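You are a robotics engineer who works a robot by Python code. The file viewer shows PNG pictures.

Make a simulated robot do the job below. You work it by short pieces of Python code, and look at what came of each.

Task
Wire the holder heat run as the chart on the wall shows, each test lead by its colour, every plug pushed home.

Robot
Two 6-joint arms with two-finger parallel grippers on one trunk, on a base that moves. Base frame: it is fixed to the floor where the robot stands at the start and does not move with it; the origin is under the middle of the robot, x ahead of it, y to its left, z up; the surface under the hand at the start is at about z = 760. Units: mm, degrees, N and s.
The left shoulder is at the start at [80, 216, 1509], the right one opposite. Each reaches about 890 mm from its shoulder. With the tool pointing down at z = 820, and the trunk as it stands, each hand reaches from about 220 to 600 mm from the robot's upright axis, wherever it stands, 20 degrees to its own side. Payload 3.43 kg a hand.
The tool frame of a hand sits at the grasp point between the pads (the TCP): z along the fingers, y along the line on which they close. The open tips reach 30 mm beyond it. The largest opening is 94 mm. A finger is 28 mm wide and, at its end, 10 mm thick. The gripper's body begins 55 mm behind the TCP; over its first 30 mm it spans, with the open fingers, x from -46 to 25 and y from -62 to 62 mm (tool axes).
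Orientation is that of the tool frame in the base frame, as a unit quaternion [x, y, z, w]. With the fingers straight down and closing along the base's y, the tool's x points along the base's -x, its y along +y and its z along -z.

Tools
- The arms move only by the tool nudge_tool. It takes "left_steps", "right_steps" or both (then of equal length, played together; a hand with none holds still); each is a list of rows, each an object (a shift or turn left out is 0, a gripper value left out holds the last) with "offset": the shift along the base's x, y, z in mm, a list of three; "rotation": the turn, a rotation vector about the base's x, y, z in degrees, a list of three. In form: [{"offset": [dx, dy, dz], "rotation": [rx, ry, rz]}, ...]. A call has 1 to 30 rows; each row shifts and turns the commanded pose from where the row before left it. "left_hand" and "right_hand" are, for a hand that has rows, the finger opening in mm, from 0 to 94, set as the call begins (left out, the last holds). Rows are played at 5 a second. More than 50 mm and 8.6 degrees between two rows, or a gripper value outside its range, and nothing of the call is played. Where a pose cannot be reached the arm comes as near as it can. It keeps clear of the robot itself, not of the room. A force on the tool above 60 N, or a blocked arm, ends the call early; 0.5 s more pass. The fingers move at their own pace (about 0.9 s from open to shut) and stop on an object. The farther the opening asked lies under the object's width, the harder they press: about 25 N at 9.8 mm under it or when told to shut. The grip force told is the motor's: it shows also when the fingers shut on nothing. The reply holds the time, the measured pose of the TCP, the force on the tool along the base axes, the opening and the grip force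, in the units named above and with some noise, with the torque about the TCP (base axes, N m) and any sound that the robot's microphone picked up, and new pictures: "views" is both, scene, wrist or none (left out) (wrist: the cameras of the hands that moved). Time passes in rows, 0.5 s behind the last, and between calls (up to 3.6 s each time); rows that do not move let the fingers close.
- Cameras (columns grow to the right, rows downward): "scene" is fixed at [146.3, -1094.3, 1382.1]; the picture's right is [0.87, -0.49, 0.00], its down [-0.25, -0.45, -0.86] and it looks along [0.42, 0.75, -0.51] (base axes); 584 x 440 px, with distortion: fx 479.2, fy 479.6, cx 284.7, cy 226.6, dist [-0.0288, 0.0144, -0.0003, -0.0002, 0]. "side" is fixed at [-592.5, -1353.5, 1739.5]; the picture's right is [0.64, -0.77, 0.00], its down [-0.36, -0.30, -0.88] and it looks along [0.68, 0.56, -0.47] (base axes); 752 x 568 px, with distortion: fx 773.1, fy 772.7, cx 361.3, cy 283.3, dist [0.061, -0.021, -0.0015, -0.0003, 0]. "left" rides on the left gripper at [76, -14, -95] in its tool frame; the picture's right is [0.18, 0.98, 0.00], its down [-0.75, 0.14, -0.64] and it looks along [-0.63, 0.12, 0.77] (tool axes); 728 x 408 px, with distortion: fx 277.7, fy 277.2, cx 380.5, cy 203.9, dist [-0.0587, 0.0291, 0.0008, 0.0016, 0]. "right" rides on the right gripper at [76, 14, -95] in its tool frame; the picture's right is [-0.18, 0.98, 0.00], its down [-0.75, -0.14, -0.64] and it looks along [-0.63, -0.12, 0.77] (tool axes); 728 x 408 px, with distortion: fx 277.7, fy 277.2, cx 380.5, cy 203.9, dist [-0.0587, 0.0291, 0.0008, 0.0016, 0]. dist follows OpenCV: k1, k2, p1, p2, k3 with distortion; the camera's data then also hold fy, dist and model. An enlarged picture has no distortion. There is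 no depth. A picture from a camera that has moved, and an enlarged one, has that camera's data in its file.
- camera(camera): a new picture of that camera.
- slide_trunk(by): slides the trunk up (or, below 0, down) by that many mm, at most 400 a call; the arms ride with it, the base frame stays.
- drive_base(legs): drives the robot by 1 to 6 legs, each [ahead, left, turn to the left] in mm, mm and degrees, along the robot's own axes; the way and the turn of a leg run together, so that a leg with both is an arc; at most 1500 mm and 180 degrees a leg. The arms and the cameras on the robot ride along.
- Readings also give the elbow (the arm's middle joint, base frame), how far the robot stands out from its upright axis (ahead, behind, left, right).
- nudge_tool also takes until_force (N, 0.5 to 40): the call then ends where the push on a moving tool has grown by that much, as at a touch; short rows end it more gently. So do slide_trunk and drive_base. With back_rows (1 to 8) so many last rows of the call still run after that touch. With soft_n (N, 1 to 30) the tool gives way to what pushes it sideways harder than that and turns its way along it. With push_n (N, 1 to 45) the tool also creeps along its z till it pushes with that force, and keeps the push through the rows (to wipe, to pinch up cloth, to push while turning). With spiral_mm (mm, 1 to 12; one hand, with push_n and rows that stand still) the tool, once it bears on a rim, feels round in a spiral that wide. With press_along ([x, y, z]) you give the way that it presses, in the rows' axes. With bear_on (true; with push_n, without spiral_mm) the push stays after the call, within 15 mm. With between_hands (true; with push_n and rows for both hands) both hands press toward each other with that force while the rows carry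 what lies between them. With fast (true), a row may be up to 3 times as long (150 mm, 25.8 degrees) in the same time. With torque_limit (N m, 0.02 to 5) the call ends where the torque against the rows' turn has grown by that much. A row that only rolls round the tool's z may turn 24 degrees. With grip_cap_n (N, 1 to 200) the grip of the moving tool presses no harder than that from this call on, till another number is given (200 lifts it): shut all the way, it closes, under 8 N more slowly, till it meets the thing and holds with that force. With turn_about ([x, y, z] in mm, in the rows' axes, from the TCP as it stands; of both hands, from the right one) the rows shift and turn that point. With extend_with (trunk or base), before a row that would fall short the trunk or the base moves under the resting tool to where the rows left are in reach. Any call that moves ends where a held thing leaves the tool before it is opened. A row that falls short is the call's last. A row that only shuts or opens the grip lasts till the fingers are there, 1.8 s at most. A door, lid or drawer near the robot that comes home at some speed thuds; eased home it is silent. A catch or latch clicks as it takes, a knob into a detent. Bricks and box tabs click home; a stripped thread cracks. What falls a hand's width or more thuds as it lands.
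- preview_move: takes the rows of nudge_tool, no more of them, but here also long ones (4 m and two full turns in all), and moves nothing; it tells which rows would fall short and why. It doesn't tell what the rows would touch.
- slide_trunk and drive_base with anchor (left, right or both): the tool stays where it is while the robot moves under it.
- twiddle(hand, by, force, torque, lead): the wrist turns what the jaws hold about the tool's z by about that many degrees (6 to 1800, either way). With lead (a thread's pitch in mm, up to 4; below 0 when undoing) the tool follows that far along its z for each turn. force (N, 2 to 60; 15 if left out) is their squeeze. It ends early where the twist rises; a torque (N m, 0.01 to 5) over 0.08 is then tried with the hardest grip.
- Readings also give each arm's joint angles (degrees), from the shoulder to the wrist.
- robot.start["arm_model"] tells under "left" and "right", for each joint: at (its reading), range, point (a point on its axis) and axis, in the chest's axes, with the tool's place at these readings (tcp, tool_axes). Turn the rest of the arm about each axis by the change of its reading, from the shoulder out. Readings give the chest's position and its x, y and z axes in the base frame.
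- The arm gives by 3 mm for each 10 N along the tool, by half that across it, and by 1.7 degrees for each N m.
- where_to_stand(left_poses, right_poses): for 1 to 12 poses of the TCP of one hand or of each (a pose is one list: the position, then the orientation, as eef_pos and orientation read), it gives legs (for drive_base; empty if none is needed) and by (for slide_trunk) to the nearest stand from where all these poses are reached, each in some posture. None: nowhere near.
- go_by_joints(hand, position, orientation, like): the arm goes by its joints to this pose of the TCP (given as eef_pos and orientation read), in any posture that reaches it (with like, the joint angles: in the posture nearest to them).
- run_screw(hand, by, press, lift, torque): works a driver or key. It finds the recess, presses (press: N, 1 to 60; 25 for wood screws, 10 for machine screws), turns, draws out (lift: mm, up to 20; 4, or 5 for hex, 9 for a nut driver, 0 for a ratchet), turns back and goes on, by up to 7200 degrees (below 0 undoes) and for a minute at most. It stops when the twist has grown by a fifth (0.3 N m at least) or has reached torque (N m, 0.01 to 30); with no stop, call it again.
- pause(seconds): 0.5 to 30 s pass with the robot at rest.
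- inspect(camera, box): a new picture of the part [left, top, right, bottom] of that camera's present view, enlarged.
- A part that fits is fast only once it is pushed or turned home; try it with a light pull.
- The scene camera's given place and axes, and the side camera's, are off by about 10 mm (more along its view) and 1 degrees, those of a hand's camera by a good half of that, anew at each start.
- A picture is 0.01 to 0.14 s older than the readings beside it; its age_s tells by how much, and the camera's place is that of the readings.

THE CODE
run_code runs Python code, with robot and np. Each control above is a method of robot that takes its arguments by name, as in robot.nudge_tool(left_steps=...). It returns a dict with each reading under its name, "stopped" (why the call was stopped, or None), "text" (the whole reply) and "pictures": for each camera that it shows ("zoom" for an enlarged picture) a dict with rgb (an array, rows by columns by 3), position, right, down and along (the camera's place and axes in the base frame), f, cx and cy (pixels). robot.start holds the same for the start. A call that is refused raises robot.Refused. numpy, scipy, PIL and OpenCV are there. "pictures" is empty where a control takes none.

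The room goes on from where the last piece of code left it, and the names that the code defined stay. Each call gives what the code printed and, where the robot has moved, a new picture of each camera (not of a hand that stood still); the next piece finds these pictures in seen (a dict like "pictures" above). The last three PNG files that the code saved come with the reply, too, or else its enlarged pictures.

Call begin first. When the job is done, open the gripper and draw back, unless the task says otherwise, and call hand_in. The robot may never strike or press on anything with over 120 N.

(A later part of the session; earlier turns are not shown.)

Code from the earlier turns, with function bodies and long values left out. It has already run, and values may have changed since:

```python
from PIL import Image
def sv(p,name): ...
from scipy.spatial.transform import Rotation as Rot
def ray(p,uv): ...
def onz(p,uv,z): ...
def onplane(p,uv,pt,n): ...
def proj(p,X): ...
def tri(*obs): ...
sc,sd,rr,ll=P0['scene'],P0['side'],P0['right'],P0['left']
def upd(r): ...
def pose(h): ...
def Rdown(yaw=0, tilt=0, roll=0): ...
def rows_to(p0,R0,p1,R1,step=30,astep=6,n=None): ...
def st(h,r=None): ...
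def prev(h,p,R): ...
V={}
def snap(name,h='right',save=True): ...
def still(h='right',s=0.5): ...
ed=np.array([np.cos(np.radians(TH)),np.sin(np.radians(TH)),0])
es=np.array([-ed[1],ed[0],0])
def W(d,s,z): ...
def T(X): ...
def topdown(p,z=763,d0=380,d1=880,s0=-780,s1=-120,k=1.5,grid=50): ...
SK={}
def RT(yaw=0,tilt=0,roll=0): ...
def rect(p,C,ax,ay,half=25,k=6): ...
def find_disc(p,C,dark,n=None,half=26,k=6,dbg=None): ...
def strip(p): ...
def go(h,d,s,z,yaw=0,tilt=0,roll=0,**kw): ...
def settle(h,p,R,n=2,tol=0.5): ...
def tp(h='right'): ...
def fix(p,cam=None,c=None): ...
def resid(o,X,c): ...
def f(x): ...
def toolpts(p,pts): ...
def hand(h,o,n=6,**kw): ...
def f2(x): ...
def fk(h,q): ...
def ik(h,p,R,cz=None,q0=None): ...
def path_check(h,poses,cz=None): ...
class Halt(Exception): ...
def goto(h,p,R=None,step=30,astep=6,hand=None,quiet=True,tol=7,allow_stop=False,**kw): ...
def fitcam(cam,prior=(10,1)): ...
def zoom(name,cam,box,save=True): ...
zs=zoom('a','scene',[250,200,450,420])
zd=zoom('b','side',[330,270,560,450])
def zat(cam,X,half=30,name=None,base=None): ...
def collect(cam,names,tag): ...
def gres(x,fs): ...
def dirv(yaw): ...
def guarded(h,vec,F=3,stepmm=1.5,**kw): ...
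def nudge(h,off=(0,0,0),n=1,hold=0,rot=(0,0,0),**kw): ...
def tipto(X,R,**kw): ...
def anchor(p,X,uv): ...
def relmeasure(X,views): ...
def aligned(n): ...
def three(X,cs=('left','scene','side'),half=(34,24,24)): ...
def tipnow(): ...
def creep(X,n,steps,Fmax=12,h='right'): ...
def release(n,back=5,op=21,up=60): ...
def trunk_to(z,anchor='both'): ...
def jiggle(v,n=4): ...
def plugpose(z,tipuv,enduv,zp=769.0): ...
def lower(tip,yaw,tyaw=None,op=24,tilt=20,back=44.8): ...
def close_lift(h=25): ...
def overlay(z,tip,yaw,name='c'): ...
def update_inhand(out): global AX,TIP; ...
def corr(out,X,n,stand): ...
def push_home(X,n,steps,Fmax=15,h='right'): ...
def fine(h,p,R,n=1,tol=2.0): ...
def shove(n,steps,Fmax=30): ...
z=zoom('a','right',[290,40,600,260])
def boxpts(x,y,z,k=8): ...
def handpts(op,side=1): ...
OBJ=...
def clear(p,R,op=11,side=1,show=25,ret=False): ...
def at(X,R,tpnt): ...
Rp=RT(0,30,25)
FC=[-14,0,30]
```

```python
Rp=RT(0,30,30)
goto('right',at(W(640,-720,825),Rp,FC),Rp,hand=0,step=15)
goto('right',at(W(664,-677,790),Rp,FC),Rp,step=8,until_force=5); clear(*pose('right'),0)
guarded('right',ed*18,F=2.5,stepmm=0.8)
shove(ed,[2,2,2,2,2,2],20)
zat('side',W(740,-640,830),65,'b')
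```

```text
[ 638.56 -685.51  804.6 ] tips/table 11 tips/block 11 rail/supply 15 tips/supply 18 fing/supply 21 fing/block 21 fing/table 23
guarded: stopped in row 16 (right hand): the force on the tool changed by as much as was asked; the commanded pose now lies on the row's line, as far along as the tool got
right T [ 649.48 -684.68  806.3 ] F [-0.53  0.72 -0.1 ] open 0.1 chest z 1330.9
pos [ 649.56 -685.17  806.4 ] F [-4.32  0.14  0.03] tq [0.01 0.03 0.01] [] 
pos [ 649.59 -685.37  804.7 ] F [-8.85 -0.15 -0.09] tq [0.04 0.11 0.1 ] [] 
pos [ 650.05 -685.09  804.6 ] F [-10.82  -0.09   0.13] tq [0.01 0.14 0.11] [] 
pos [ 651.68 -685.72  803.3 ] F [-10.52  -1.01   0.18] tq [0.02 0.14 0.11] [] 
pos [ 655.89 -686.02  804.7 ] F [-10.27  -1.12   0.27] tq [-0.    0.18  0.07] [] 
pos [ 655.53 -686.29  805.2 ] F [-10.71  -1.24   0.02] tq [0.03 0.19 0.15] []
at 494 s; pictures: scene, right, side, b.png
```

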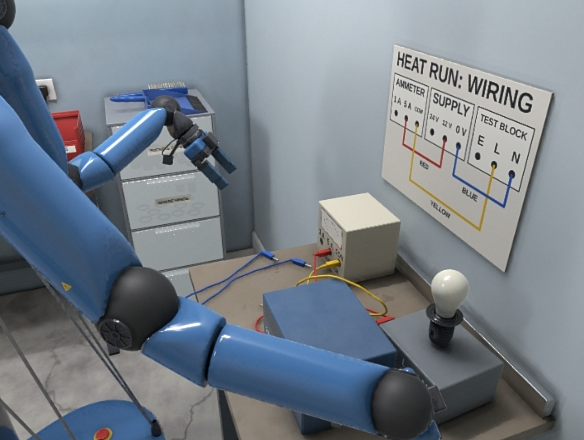

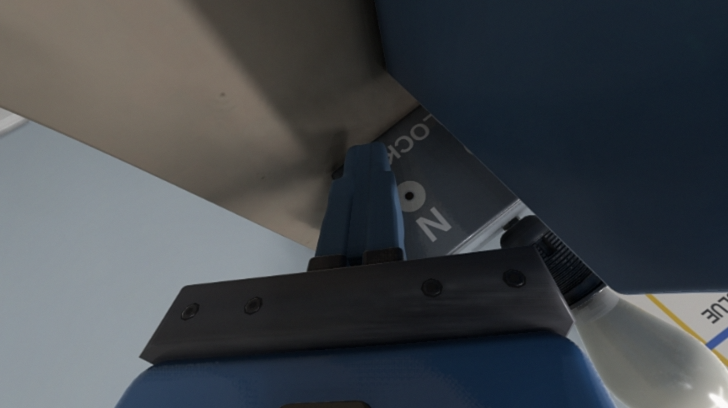

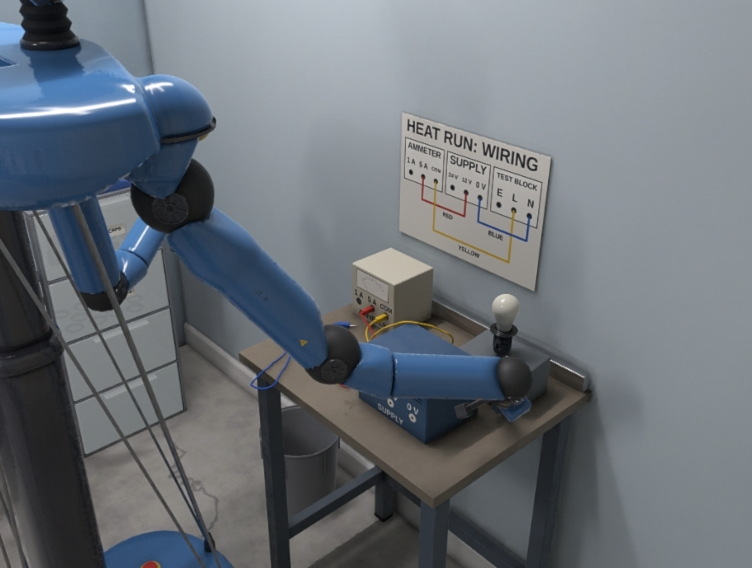

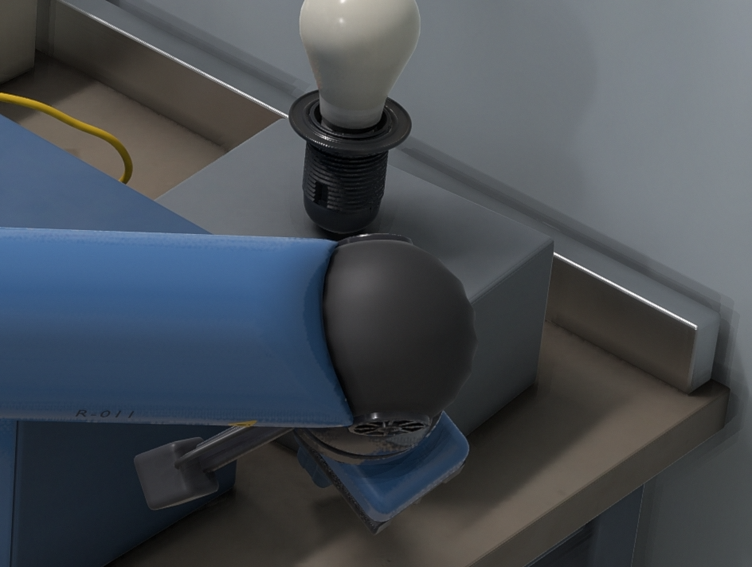

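```python
q0=fix(zd); q1=fix(V['b'])
for n,uv in dict(BR=(705,285),BL=(502,195),FR=(585,359)).items(): print('start',n,T(onz(q0,uv,843)))
for n,uv in dict(BR=(554,241),BL=(283,119)).items(): print('now',n,T(onz(q1,uv,843)))
print('rail foot',T(onz(q1,(690,392),761)),T(onz(q1,(545,320),761)),'top',T(onplane(q1,(696,326),W(856,0,0),ed)))
print('table corner',T(onz(q1,(729,388),761)))
shove(ed,[5,5,5],18)
zat('side',W(740,-640,830),65,'b'); zat('scene',W(740,-620,850),75,'c')
```

```text
start BR [ 804.88 -686.91  843.  ]
start BL [ 789.06 -526.9   843.  ]
start FR [ 681.9  -687.93  843.  ]
now BR [ 816.07 -681.41  843.  ]
now BL [ 802.76 -525.01  843.  ]
rail foot [ 865.94 -735.95  761.  ] [ 861.92 -653.14  761.  ] top [ 856.   -739.05  806.16]
table corner [ 882.89 -746.45  761.  ]
pos [ 661.52 -686.29  804.6 ] F [-11.29  -0.9    0.47] tq [-0.04  0.16  0.07] [] 
pos [ 666.11 -687.64  804.6 ] F [-11.65  -2.11   0.47] tq [-0.01  0.13  0.1 ] [] 
pos [ 671.68 -689.44  805.  ] F [-11.67  -3.54   1.5 ] tq [-0.03  0.1   0.08] []
at 498 s; pictures: scene, right, side, b.png, c.png
```

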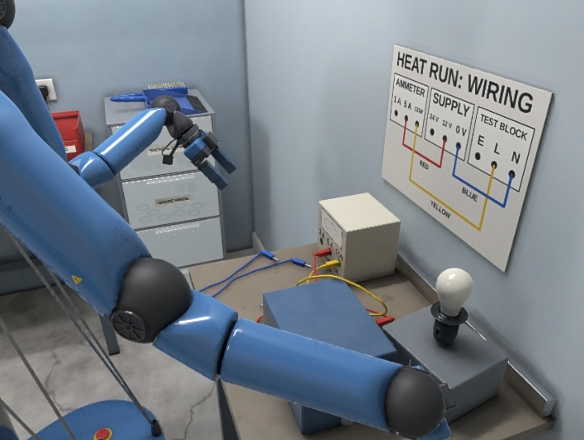

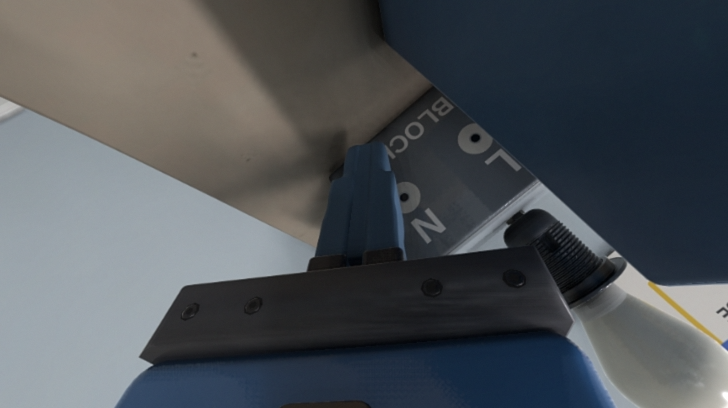

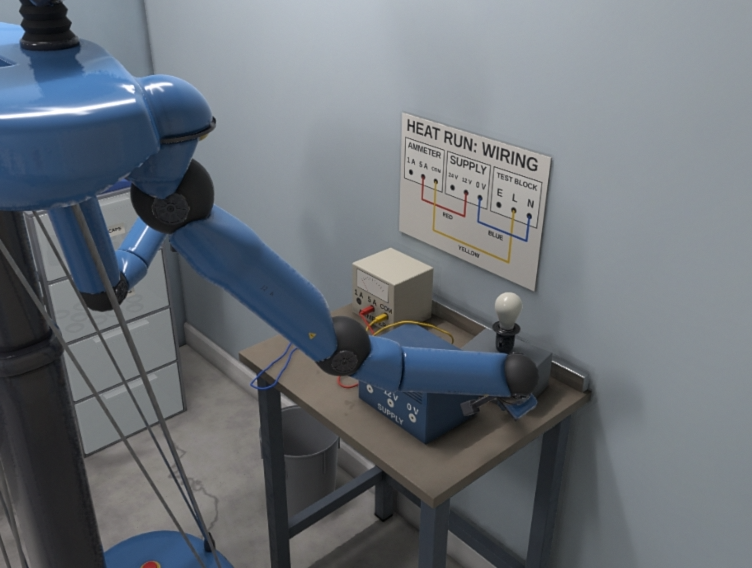

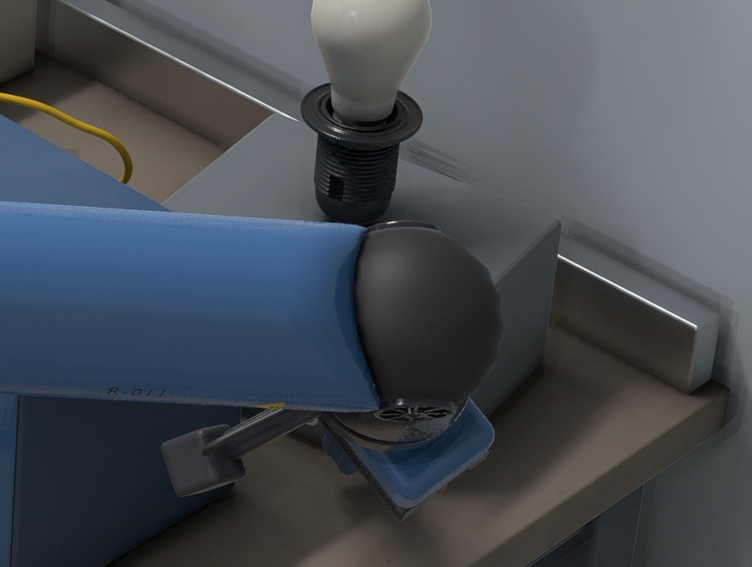

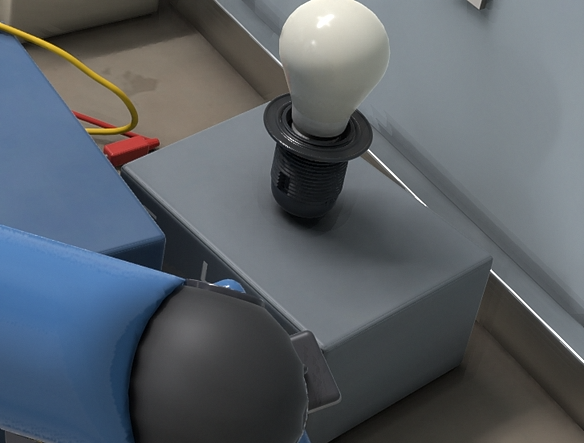

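```python
qs=fix(zs); qc=fix(V['c']); qb=fix(V['b'])
X,e=tri((qc,(493,259)),(qb,(561,222))); print('BR',T(X),e); ZT=843
def blockpose(q,FL,FR,BR=None):
    a,b=T(onz(q,FL,ZT)),T(onz(q,FR,ZT)); v=a-b; yaw=np.degrees(np.arctan2(-v[0],v[1])); n=np.array([np.cos(np.radians(yaw)),np.sin(np.radians(yaw)),0])
    c=(a+b)/2+60*n; print('FL',a,'FR',b,'w %.1f yaw %.1f'%(np.linalg.norm(v),yaw),'centre',c)
    if BR is not None:
        r=T(onz(q,BR,ZT)); w=r-b; print('   BR',r,'depth %.1f yaw %.1f'%(np.linalg.norm(w),np.degrees(np.arctan2(w[1],w[0]))))
    return c,yaw
B0=blockpose(qs,(349,250),(459,382)); blockpose(fix(sc,'scene'),(380,324),(432,392),(501,365))
B1=blockpose(qc,(122,170),(326,347),(493,259))
print('BL',T(onz(qb,(275,113),ZT)))
```

```text
BR [ 829.35 -675.33  844.86] [0.06 0.06]
FL [ 675.65 -535.54  843.  ] FR [ 682.13 -688.37  843.  ] w 153.0 yaw 2.4 centre [ 738.83 -609.41  843.  ]
FL [ 678.52 -534.35  843.  ] FR [ 678.51 -690.74  843.  ] w 156.4 yaw -0.0 centre [ 738.52 -612.55  843.  ]
   BR [ 809.6  -681.91  843.  ] depth 131.4 yaw 3.9
FL [ 676.66 -544.61  843.  ] FR [ 709.38 -694.89  843.  ] w 153.8 yaw 12.3 centre [ 751.65 -606.99  843.  ]
   BR [ 831.04 -674.06  843.  ] depth 123.4 yaw 9.7
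BL [ 804.08 -518.6   843.  ]
at 498 s; pictures: none, as the robot has not moved
```

```python
v=dirv(-22)
shove(v,[5,5,5,4],18)
zat('scene',W(750,-620,850),75,'c')
```

```text
pos [ 676.81 -689.79  806.4 ] F [-12.61  -1.97   2.16] tq [-0.02  0.12  0.17] [] 
pos [ 681.26 -691.47  805.6 ] F [-12.91  -2.21   2.46] tq [-0.03  0.07  0.16] [] 
pos [ 684.73 -692.2   806.4 ] F [-12.54  -2.5    2.49] tq [0.02 0.08 0.17] [] 
pos [ 688.19 -695.27  806.8 ] F [-12.5   -1.7    3.54] tq [0.05 0.07 0.19] []
at 505 s; pictures: scene, right, side, c.png
```

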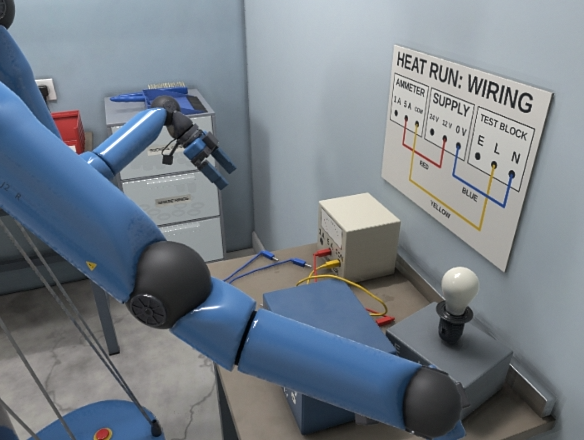

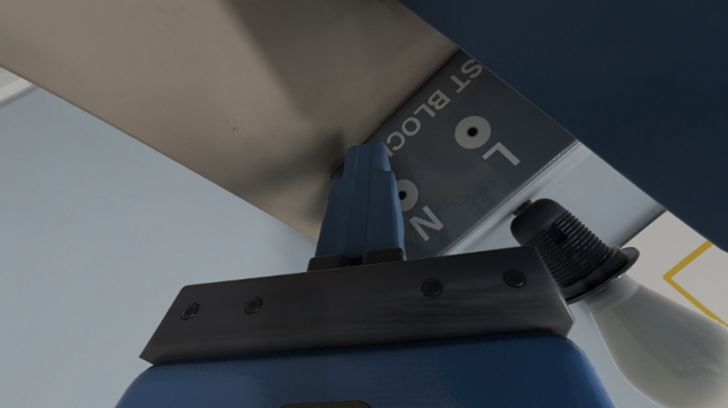

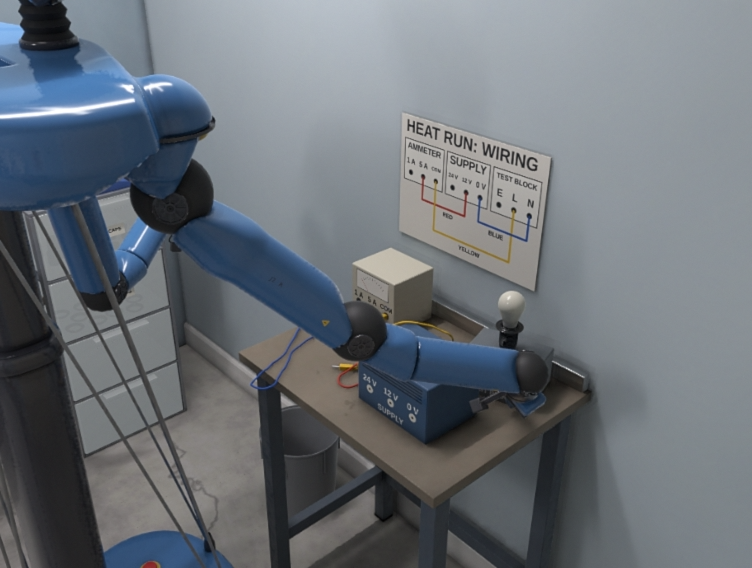

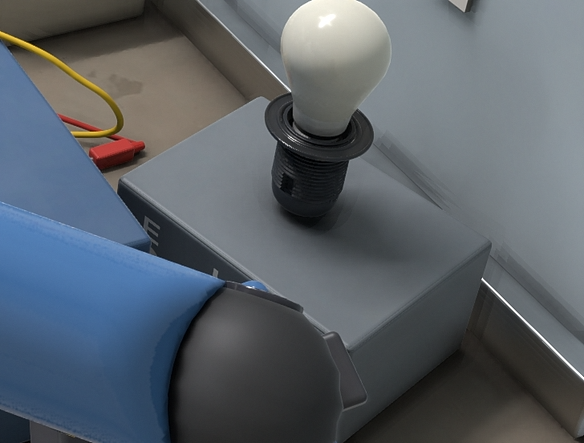

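```python
qc=fix(V['c']); 
for uv in [(121,180),(260,97),(491,243)]: print(T(onz(qc,uv,ZT)))
shove(dirv(-15),[3,3,2,2,2,2,2],17)
zat('scene',W(760,-620,850),75,'c')
```

```text
[ 681.14 -552.56  843.  ]
[ 801.47 -514.47  843.  ]
[ 847.57 -664.93  843.  ]
pos [ 692.12 -696.33  806.  ] F [-3.22  0.13  2.33] tq [ 0.08 -0.02  0.07] [] stopped in row 4 (right hand): the force on the tool changed by as much as was asked; the commanded pose now lies on the row's line, as far along as the tool got
at 506 s; pictures: scene, right, side, c.png
```

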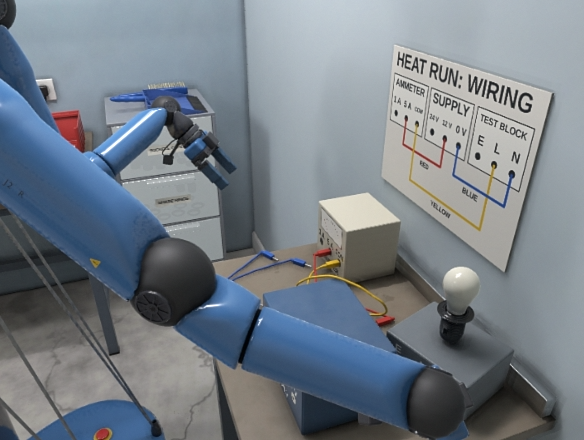

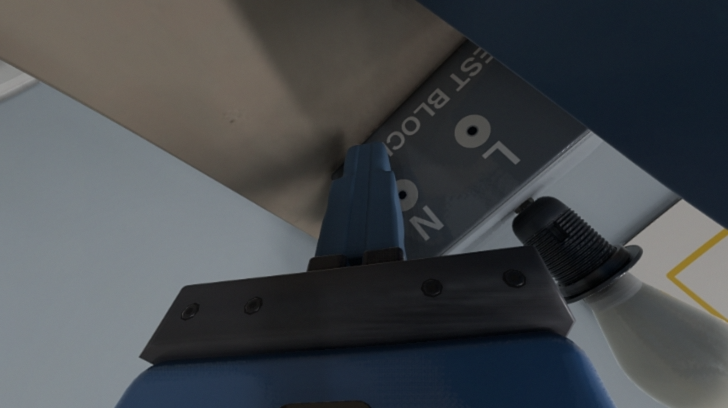

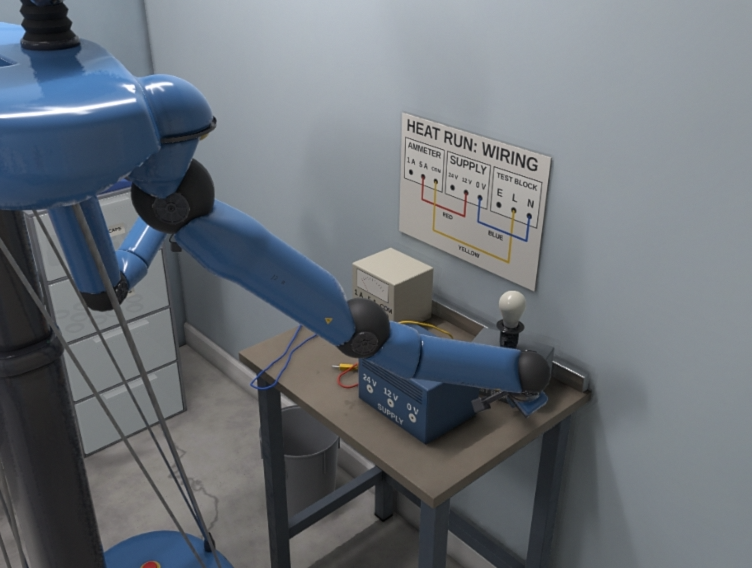

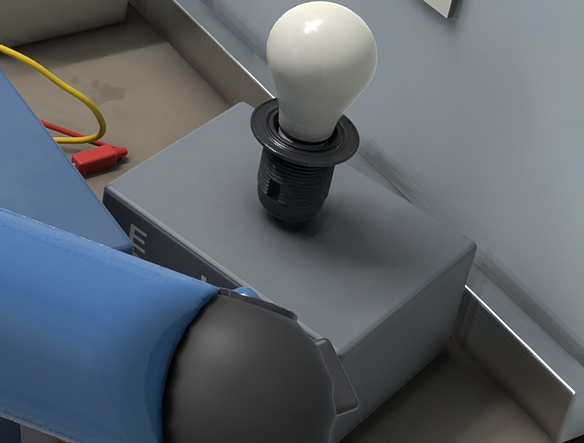

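```python
shove(dirv(0),[2,2,2,1.5,1.5,1.5,1.5,1.5,1.5],18)
zat('scene',W(760,-620,850),75,'c')
```

```text
pos [ 692.33 -696.39  806.  ] F [-9.1  -1.09  4.96] tq [ 0.09 -0.01  0.14] [] 
pos [ 692.45 -696.47  806.  ] F [-11.2   -0.83   6.09] tq [ 0.1  -0.01  0.17] [] 
pos [ 694.37 -697.67  807.4 ] F [-13.29  -1.15   4.13] tq [0.09 0.08 0.18] [] 
pos [ 696.51 -697.71  807.4 ] F [-13.42  -2.2    4.17] tq [-0.07  0.06  0.14] [] 
pos [ 697.19 -698.72  807.  ] F [-14.1   -3.32   5.23] tq [0.04 0.04 0.17] [] 
pos [ 698.44 -698.3   807.7 ] F [-14.47  -3.08   5.62] tq [0.05 0.03 0.16] [] 
pos [ 700.1  -699.74  807.9 ] F [-13.18  -3.75   4.36] tq [-0.01  0.04  0.13] [] 
pos [ 700.64 -699.35  807.8 ] F [-7.17 -0.1   5.17] tq [ 0.11 -0.05  0.15] [] stopped in row 4 (right hand): the force on the tool changed by as much as was asked; the commanded pose now lies on the row's line, as far along as the tool got
at 516 s; pictures: scene, right, side, c.png
```

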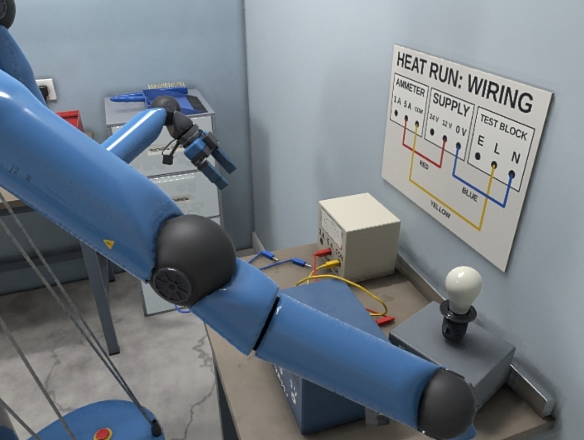

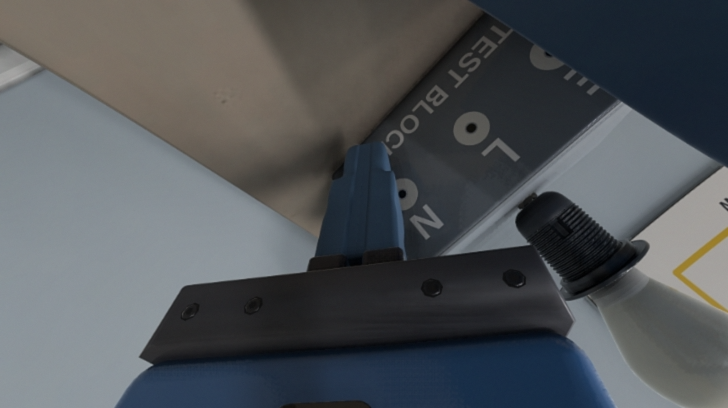

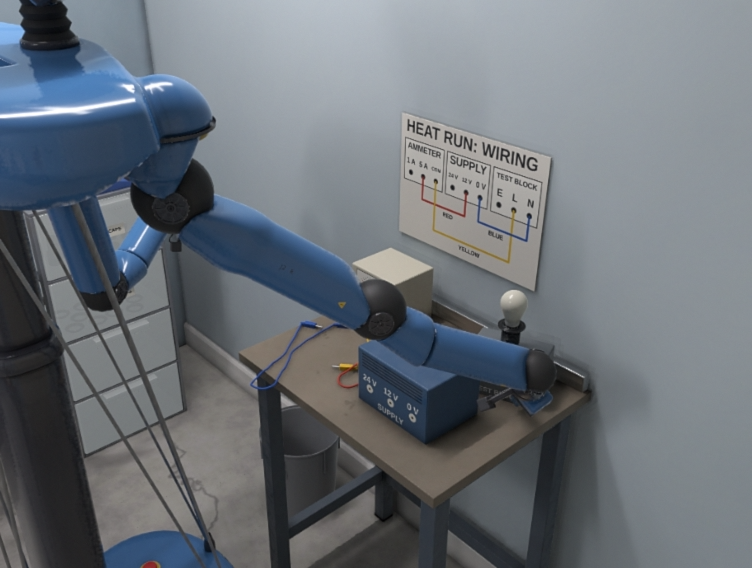

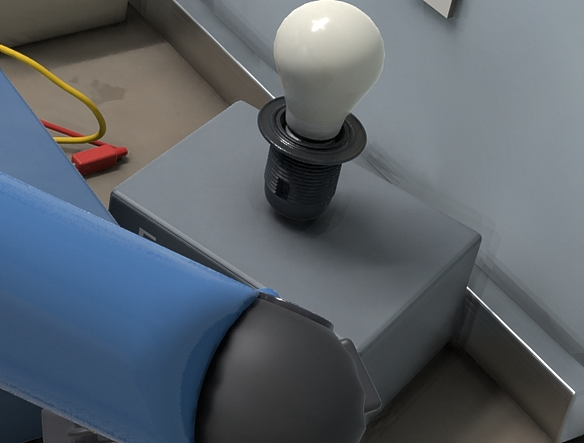

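```python
qc=fix(V['c'])
FL,BL,BR=[T(onz(qc,uv,ZT)) for uv in [(112,192),(241,101),(482,236)]]; print(FL,BL,BR,'centre',(FL+BR)/2,'yaw',np.degrees(np.arctan2(*(BL-FL)[[1,0]])),np.degrees(np.arctan2(-(BL-BR)[0],(BL-BR)[1])))
nudge('right',-ed*25-es*5,n=6,hold=2)
trunk_to(1270)
go('right',690,-770,870,15,20,10,step=15,hand=94); still(s=1)
zoom('a','right',[330,120,560,270]); zat('scene',W(850,-670,800),35,'b')
```

```text
[ 683.18 -558.86  843.  ] [ 801.67 -512.64  843.  ] [ 859.09 -658.65  843.  ] centre [ 771.13 -608.76  843.  ] yaw 21.309525657639345 21.46553253959804
chest 1272.9
right T [ 678.74 -703.56  805.7 ] F [0.1  0.02 0.1 ] open 0.1 chest z 1272.9
left T [542.31  80.87 898.7 ] F [ 0.46 -0.33  0.1 ] open 94.0 chest z 1272.9
at 523 s; pictures: scene, right, side, a.png, b.png
```

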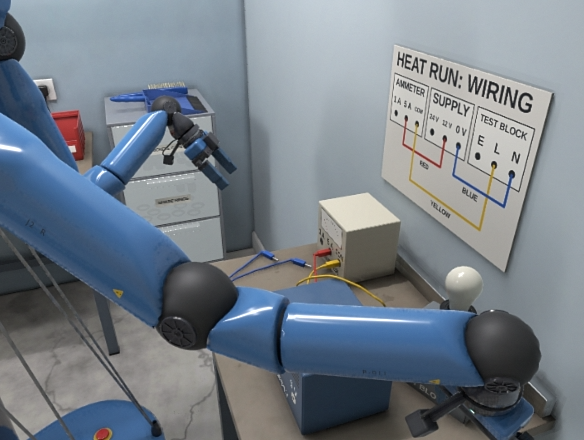

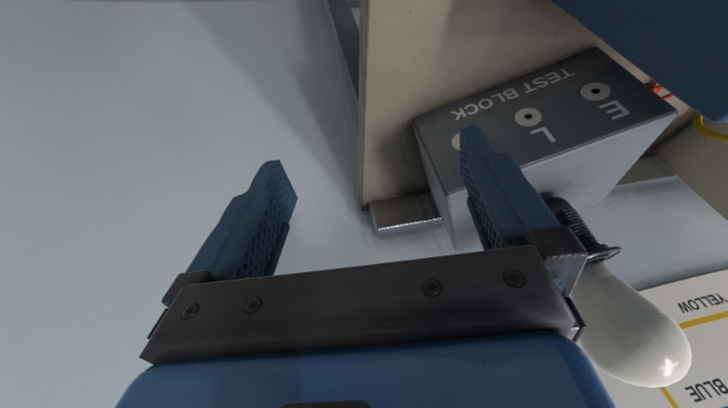

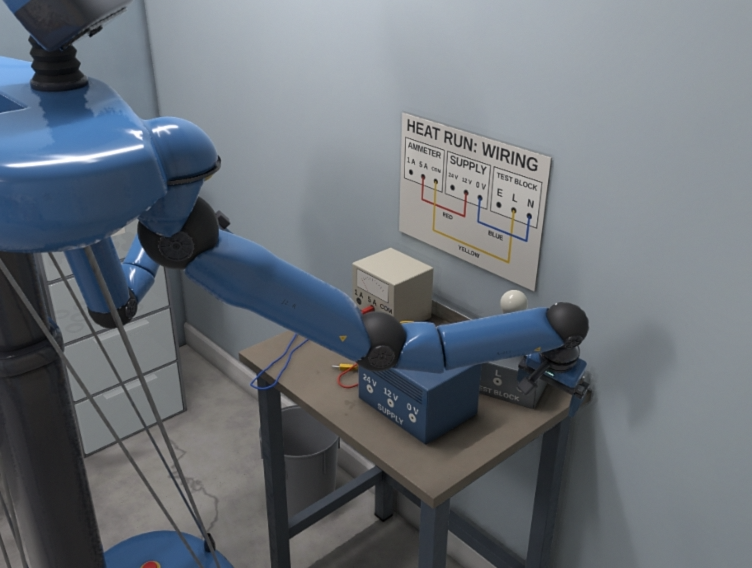

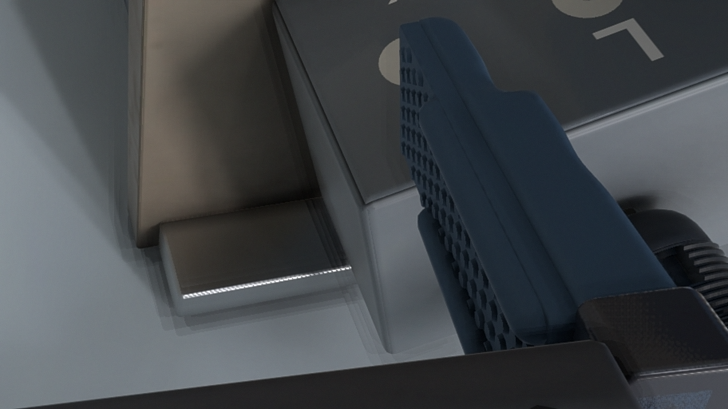

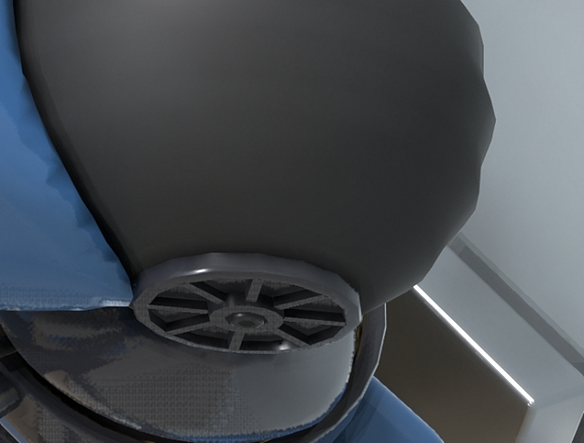

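```python
BY=21.4; nB=dirv(BY); tB=dirv(BY+90)
OBJ['block']=dict(c=[771,-609,802],h=[64,79,42],yaw=BY); OBJ['rail']['c'][0]=872; OBJ['wall']['c'][0]=983
C=W(771,-609,806.7)
SK['L']=C-64*nB; SK['N']=SK['L']-53*tB; SK['E']=SK['L']+53*tB
BO=[]
def collectB(cam,tag,names=('E','L','N')):
    base=robot.camera(camera=cam)['pictures'][cam]; fb=fix(base,cam); H,Wd=base['rgb'].shape[:2]; out=[]
    for n in names:
        X=SK[n]; c=X-fb['position']; u,v=proj(fb,X)[0]
        if c@fb['along']<40 or not(25<u<Wd-25 and 20<v<H-20): continue
        z=zat(cam,X,min(max(H/12,base['f']*26/(c@fb['along'])),150),base=base)
        try: uv,s_,rad,el,Xp=find_disc(fix(z),X,False,n=nB,half=22)
        except Exception: continue
        if s_>0.8 and 8<rad<10.5 and el[1]/el[0]<1.1:
            out.append('%s:%.1f %.1f r%.2f'%(n,(Xp-X)@tB,(Xp-X)[2],rad)); BO.append((n,strip(fix(z)),uv,tag))
    print(cam,tag,' '.join(out))
collectB('right','r1')
for a in [(665,-720,860,15,20,10),(640,-725,835,10,30,20)]:
    clear(W(*a[:3]),RT(*a[3:]),94); go('right',*a,step=15); still(s=1); collectB('right','r2')
go('right',600,-745,880,10,25,10); 
trunk_to(1420)
go('right',500,-760,990,0,25,0); go('right',430,-560,1020,0,25,0); go('right',470,-330,1000,0,10,0); still(s=1)
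collectB('side','s'); collectB('scene','c')
for n in 'ELN':
    ob_=[(p,uv) for m,p,uv,t in BO if m==n]
    if len(ob_)>1: X,e=tri(*ob_); print(n,T(X),e); SK[n]=X
v=T(SK['E']-SK['N']); print('yaw',np.degrees(np.arctan2(-v[0],v[1])),np.linalg.norm(v))
snap('s4',save=False)
Image.fromarray(topdown(fix(V['s4']),z=766,d0=400,d1=860,s0=-620,s1=-130,k=2,grid=50)).save('td.png')
```

```text
right r1 E:-2.0 -2.0 r9.25 L:0.3 -2.0 r9.21
[ 665. -720.  860.] fing/supply 16 tips/supply 19
right r2 N:1.7 -3.9 r9.26
[ 640. -725.  835.] tips/supply 18 fing/supply 20
right r2 N:1.9 -1.4 r9.17
chest 1418.8
right T [ 603.06 -747.8   878.4 ] F [-0.17  0.38  0.3 ] open 94.0 chest z 1418.8
left T [542.37  82.3  898.3 ] F [-0.36  0.34  0.9 ] open 94.0 chest z 1418.8
side s L:0.2 -1.8 r9.13 N:3.2 -1.7 r9.11
scene c L:0.9 -2.8 r9.13 N:3.7 -2.6 r9.13
L [ 710.07 -633.12  805.88] [0.3  0.15 0.31]
N [ 727.21 -680.64  806.42] [1.34 0.18 0.67 0.76]
yaw 19.791880182209862 103.7585064138266
at 539 s; pictures: scene, right, side, td.png
```

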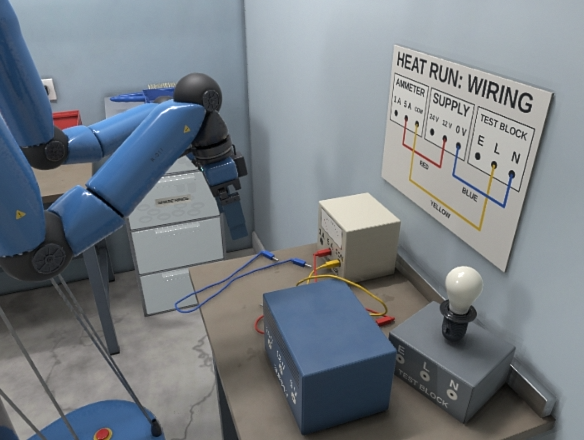

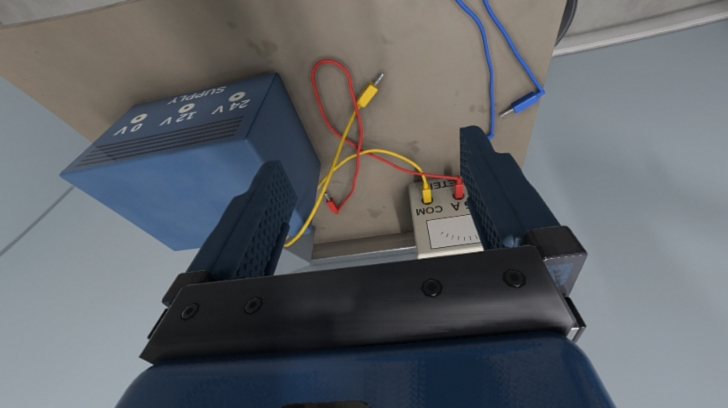

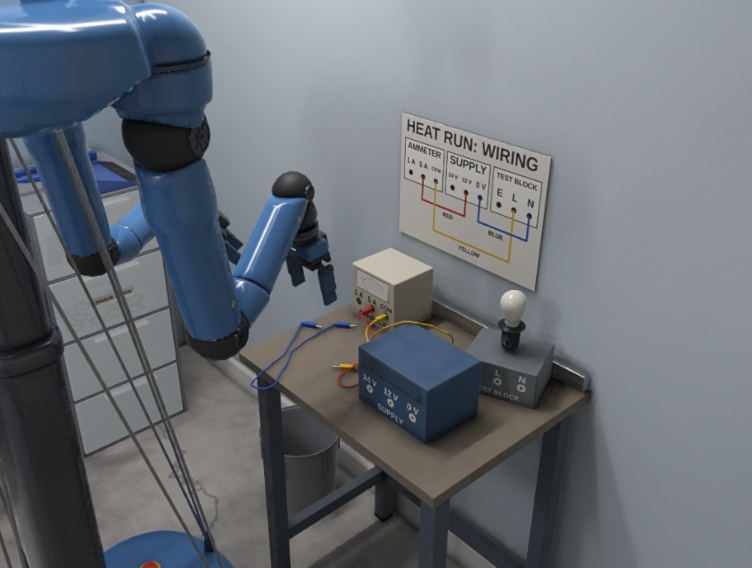

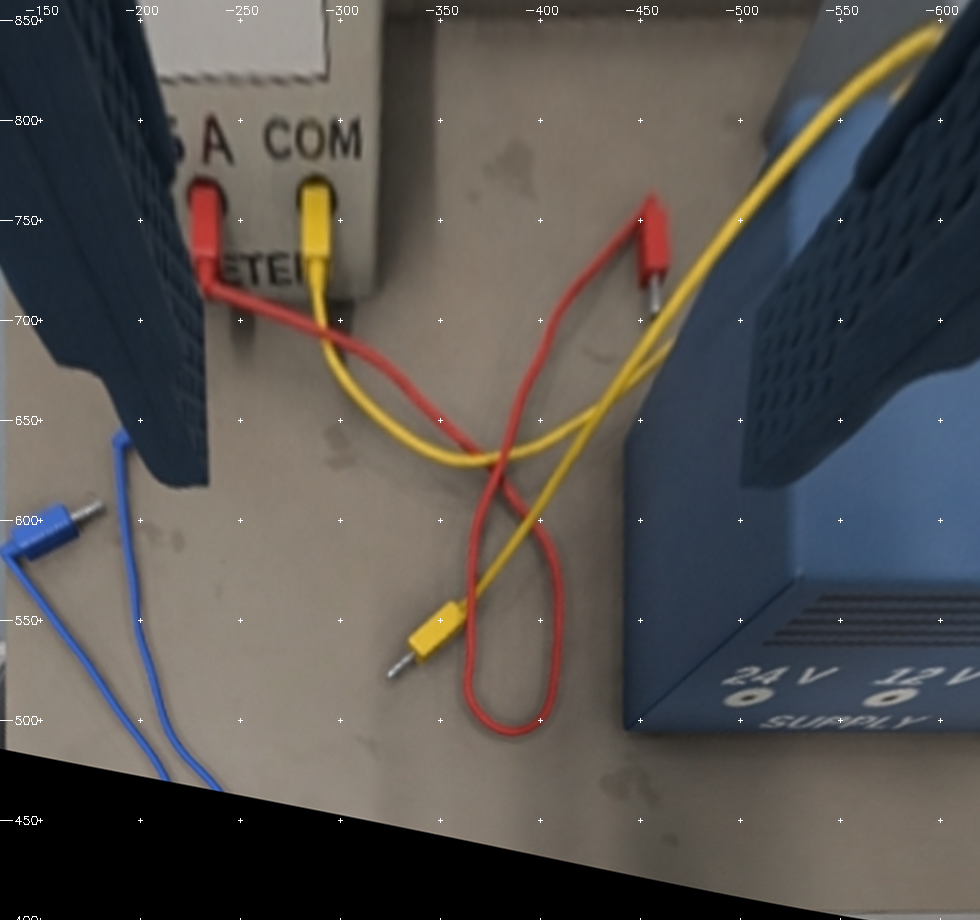

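```python
BY=20.7; nB=dirv(BY); tB=dirv(BY+90)
for a in [(724,-457,830,0,-6,0),(724,-457,791.3,0,-6,0),(724,-457,791.3,-10,-8,0),(735,-462,810,45,-8,0),(755,-470,810,90,-8,0),(777,-456,792,140,-8,0)]: clear(W(*a[:3]),RT(*a[3:]),16)
path_check('right',[(700,-440,900,0,0,0),(724,-457,830,-5,-8,0),(724,-457,791.3,-5,-8,0),(735,-462,810,45,-8,0),(755,-470,810,90,-8,0),(777,-456,792,140,-8,0)],cz=1200)
print('L insertion')
for roll in (20,30,35,40):
    R=RT(BY,20,roll)
    for k in (10,-18): clear(at(SK['L']-k*nB,R,[-34,0,41]),R,20)
```

```text
[ 724. -457.  830.] 
[ 724.  -457.   791.3] tips/table 0 cam/supply 2 rail/block 19 fing/table 20
[ 724.  -457.   791.3] tips/table -0 cam/supply 6 rail/block 17 fing/table 19
[ 735. -462.  810.] tips/table 18
[ 755. -470.  810.] tips/table 18
[ 777. -456.  792.] tips/table 0 fing/table 20 rail/block 21
(700, -440, 900, 0, 0, 0) [  -5   47    0   72    0 -119    5] err 0.0 margin -4 elbow [ 406. -464.  981.] wrist [ 700. -440. 1105.]
(724, -457, 830, -5, -8, 0) [  -2   55    0   44    1 -107    8] err 0.0 margin 8 elbow [ 433. -473. 1022.] wrist [ 752. -459. 1033.]
(724, -457, 791.3, -5, -8, 0) [ -2  55   0  36   1 -99   8] err 0.0 margin 16 elbow [ 434. -473. 1024.] wrist [ 752. -459.  994.]
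(735, -462, 810, 45, -8, 0) [  -4   56    0   38   -5 -100  -42] err 0.0 margin 15 elbow [ 437. -465. 1029.] wrist [ 755. -442. 1013.]
(755, -470, 810, 90, -8, 0) [ -4  56   0  38  -8 -94 -86] err 0.0 margin 21 elbow [ 437. -464. 1029.] wrist [ 755. -441. 1013.]
(777, -456, 792, 140, -8, 0) [  -4   57    0   33   -6  -84 -135] err 0.0 margin 31 elbow [ 439. -462. 1033.] wrist [ 755. -438.  995.]
L insertion
[ 660.96 -661.51  831.15] fing/supply -3 tips/supply 0 rail/supply 2
[ 687.16 -651.62  831.15] rail/supply -2 tips/block 6 fing/block 13 fing/supply 14
[ 662.47 -665.49  829.17] fing/supply -2 tips/supply 2 rail/supply 15
[ 688.66 -655.59  829.17] tips/block 6 rail/supply 7 fing/block 13 fing/supply 21
[ 663.17 -667.34  827.91] fing/supply 0 tips/supply 2 rail/supply 22
[ 689.36 -657.44  827.91] tips/block 6 fing/block 13 rail/supply 14 fing/supply 23
[ 663.82 -669.08  826.48] fing/supply 2 tips/supply 3
[ 690.02 -659.19  826.48] tips/block 6 fing/block 13 rail/supply 21 fing/supply 25
at 539 s; pictures: none, as the robot has not moved
```

```python
go('left',520,130,830,5,45,0)
go('right',600,-380,980,0,5,0,hand=18)
trunk_to(1340)
go('right',720,-430,920,0,0,0)
go('right',735,-445,870,0,-5,0,step=15)
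trunk_to(1220)
go('right',735,-455,835,0,-9,0,step=10); still(s=1)
z=zat('right',W(735,-457,768),60,'a')
Image.fromarray(topdown(fix(z),z=769,d0=680,d1=790,s0=-510,s1=-400,k=7,grid=10)).save('td.png')
```

```text
chest 1380.1
right T [ 600.23 -379.72  982.3 ] F [0.28 0.15 0.1 ] open 17.5 chest z 1380.1
left T [522.17 129.19 830.  ] F [ 0.61  0.   -0.4 ] open 94.0 chest z 1380.1
Traceback (most recent call last):
  File "code86", line 6, in <module>
    go('right',735,-445,870,0,-5,0,step=15)
    ~~^^^^^^^^^^^^^^^^^^^^^^^^^^^^^^^^^^^^^
  File "code11", line 3, in go
    return goto(h,W(d,s,z),RT(yaw,tilt,roll),**kw)
  File "code18", line 35, in goto
    if 'every row is in reach' not in pv: raise Halt(pv)
                                          ^^^^^^^^^^^^^^
Halt: right hand would fall short: row 3, 4 (row 3: the arm is stretched; short by 11.0 mm and 1.0 degrees; the last pose is in reach with the trunk moved by -100.0 mm; with extend_with the robot looks for a place from which the rows are in reach)
at 545 s; pictures: scene, right, left, side
```

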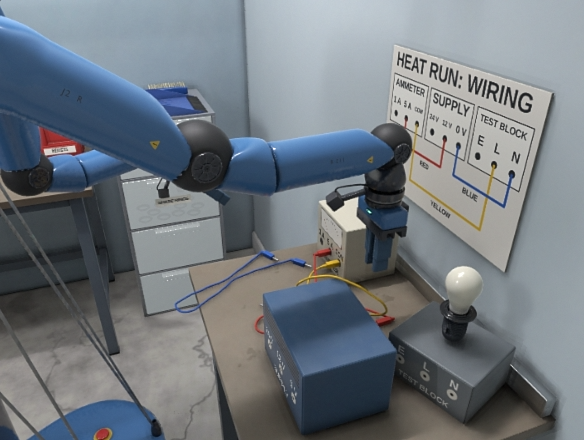

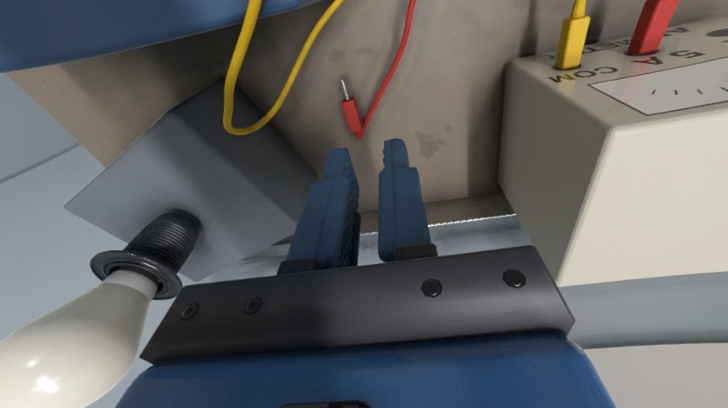

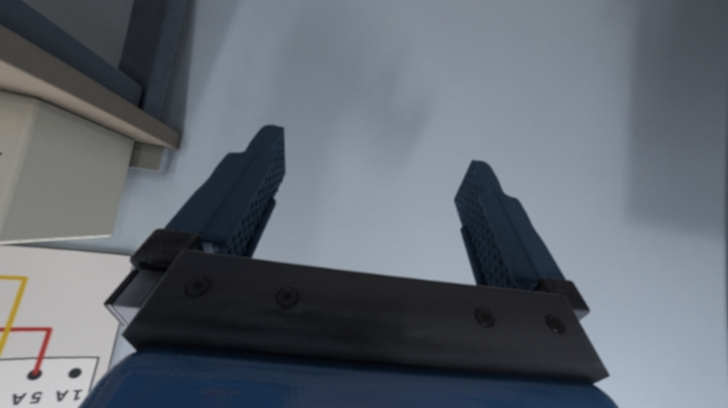

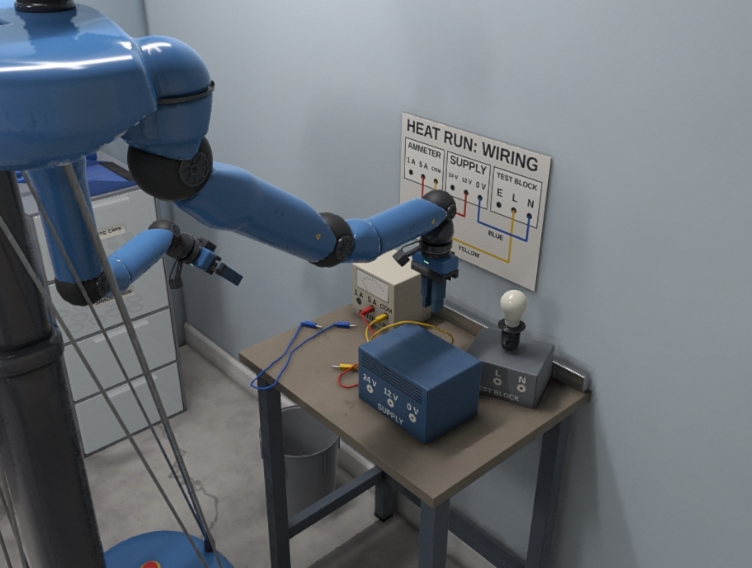

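```python
trunk_to(1290)
go('right',735,-445,870,0,-5,0,step=15)
trunk_to(1215)
go('right',735,-455,835,0,-9,0,step=10); still(s=1)
z=zat('right',W(735,-457,768),60,'a')
Image.fromarray(topdown(fix(z),z=769,d0=680,d1=790,s0=-510,s1=-400,k=7,grid=10)).save('td.png')
```

```text
chest 1291.3
right T [ 720.6  -431.17  917.2 ] F [0.61 0.61 0.2 ] open 17.5 chest z 1291.3
left T [522.38 129.13 829.6 ] F [-0.16 -0.23 -0.7 ] open 94.0 chest z 1291.3
chest 1214.7
right T [ 733.54 -446.52  871.2 ] F [ 0.63 -0.71 -0.5 ] open 17.5 chest z 1214.7
left T [523.22 129.57 830.  ] F [-1.1   0.52  0.3 ] open 94.0 chest z 1214.7
at 554 s; pictures: scene, right, side, a.png, td.png
```

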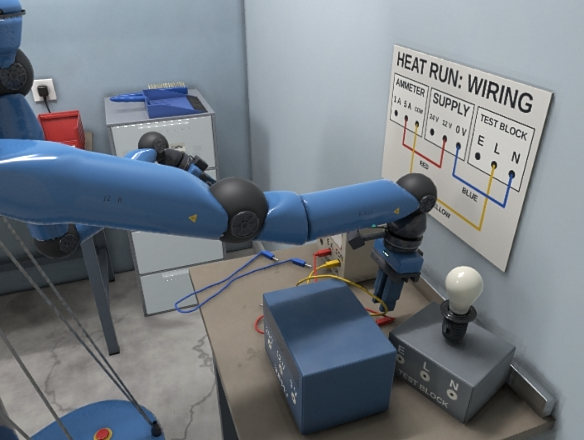

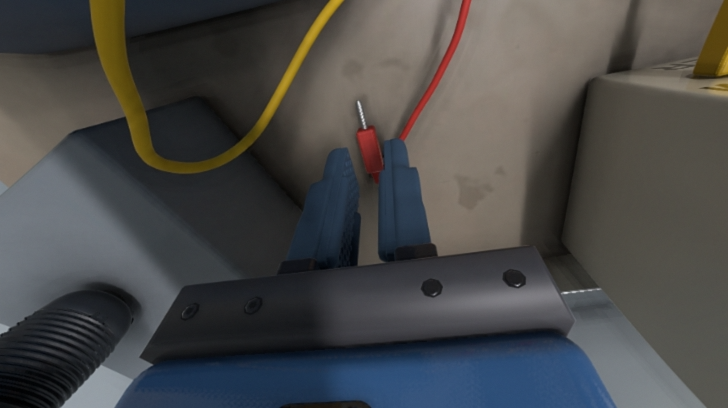

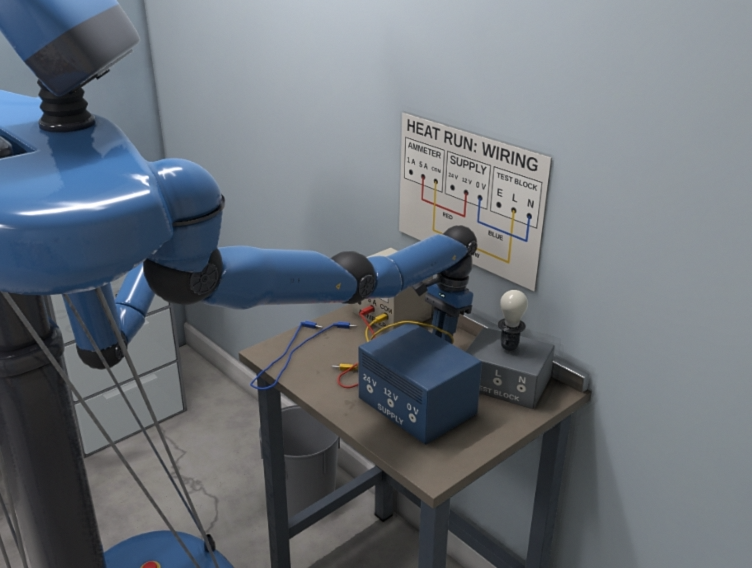

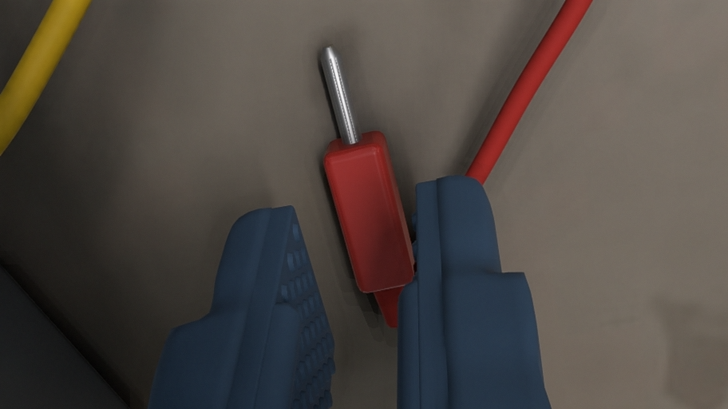

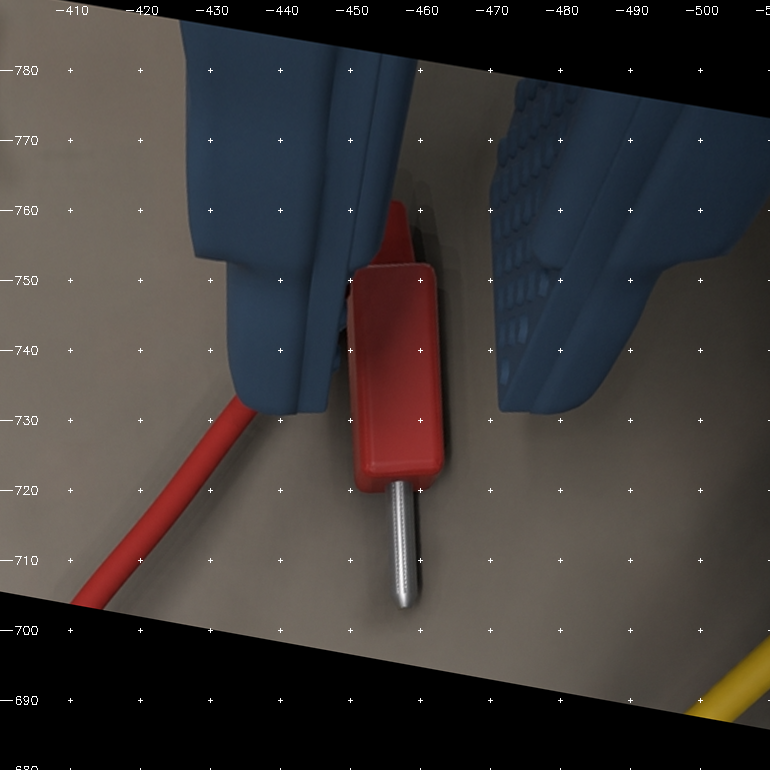

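```python
R=RT(1,-9); G=W(724,-457.3,808)
goto('right',G,R,hand=16,step=6,until_force=4); still(s=0.6); zoom('a','right',[275,105,465,215])
guarded('right',[0,0,-19],F=2.5,stepmm=0.7)
zoom('b','right',[275,105,465,215])
```

```text
guarded: stopped in row 27 (right hand): the force on the tool changed by as much as was asked; the commanded pose now lies on the row's line, as far along as the tool got
right T [ 722.78 -458.48  792.4 ] F [-0.15  0.28  0.8 ] open 15.7 chest z 1214.7
at 562 s; pictures: scene, right, side, a.png, b.png
```

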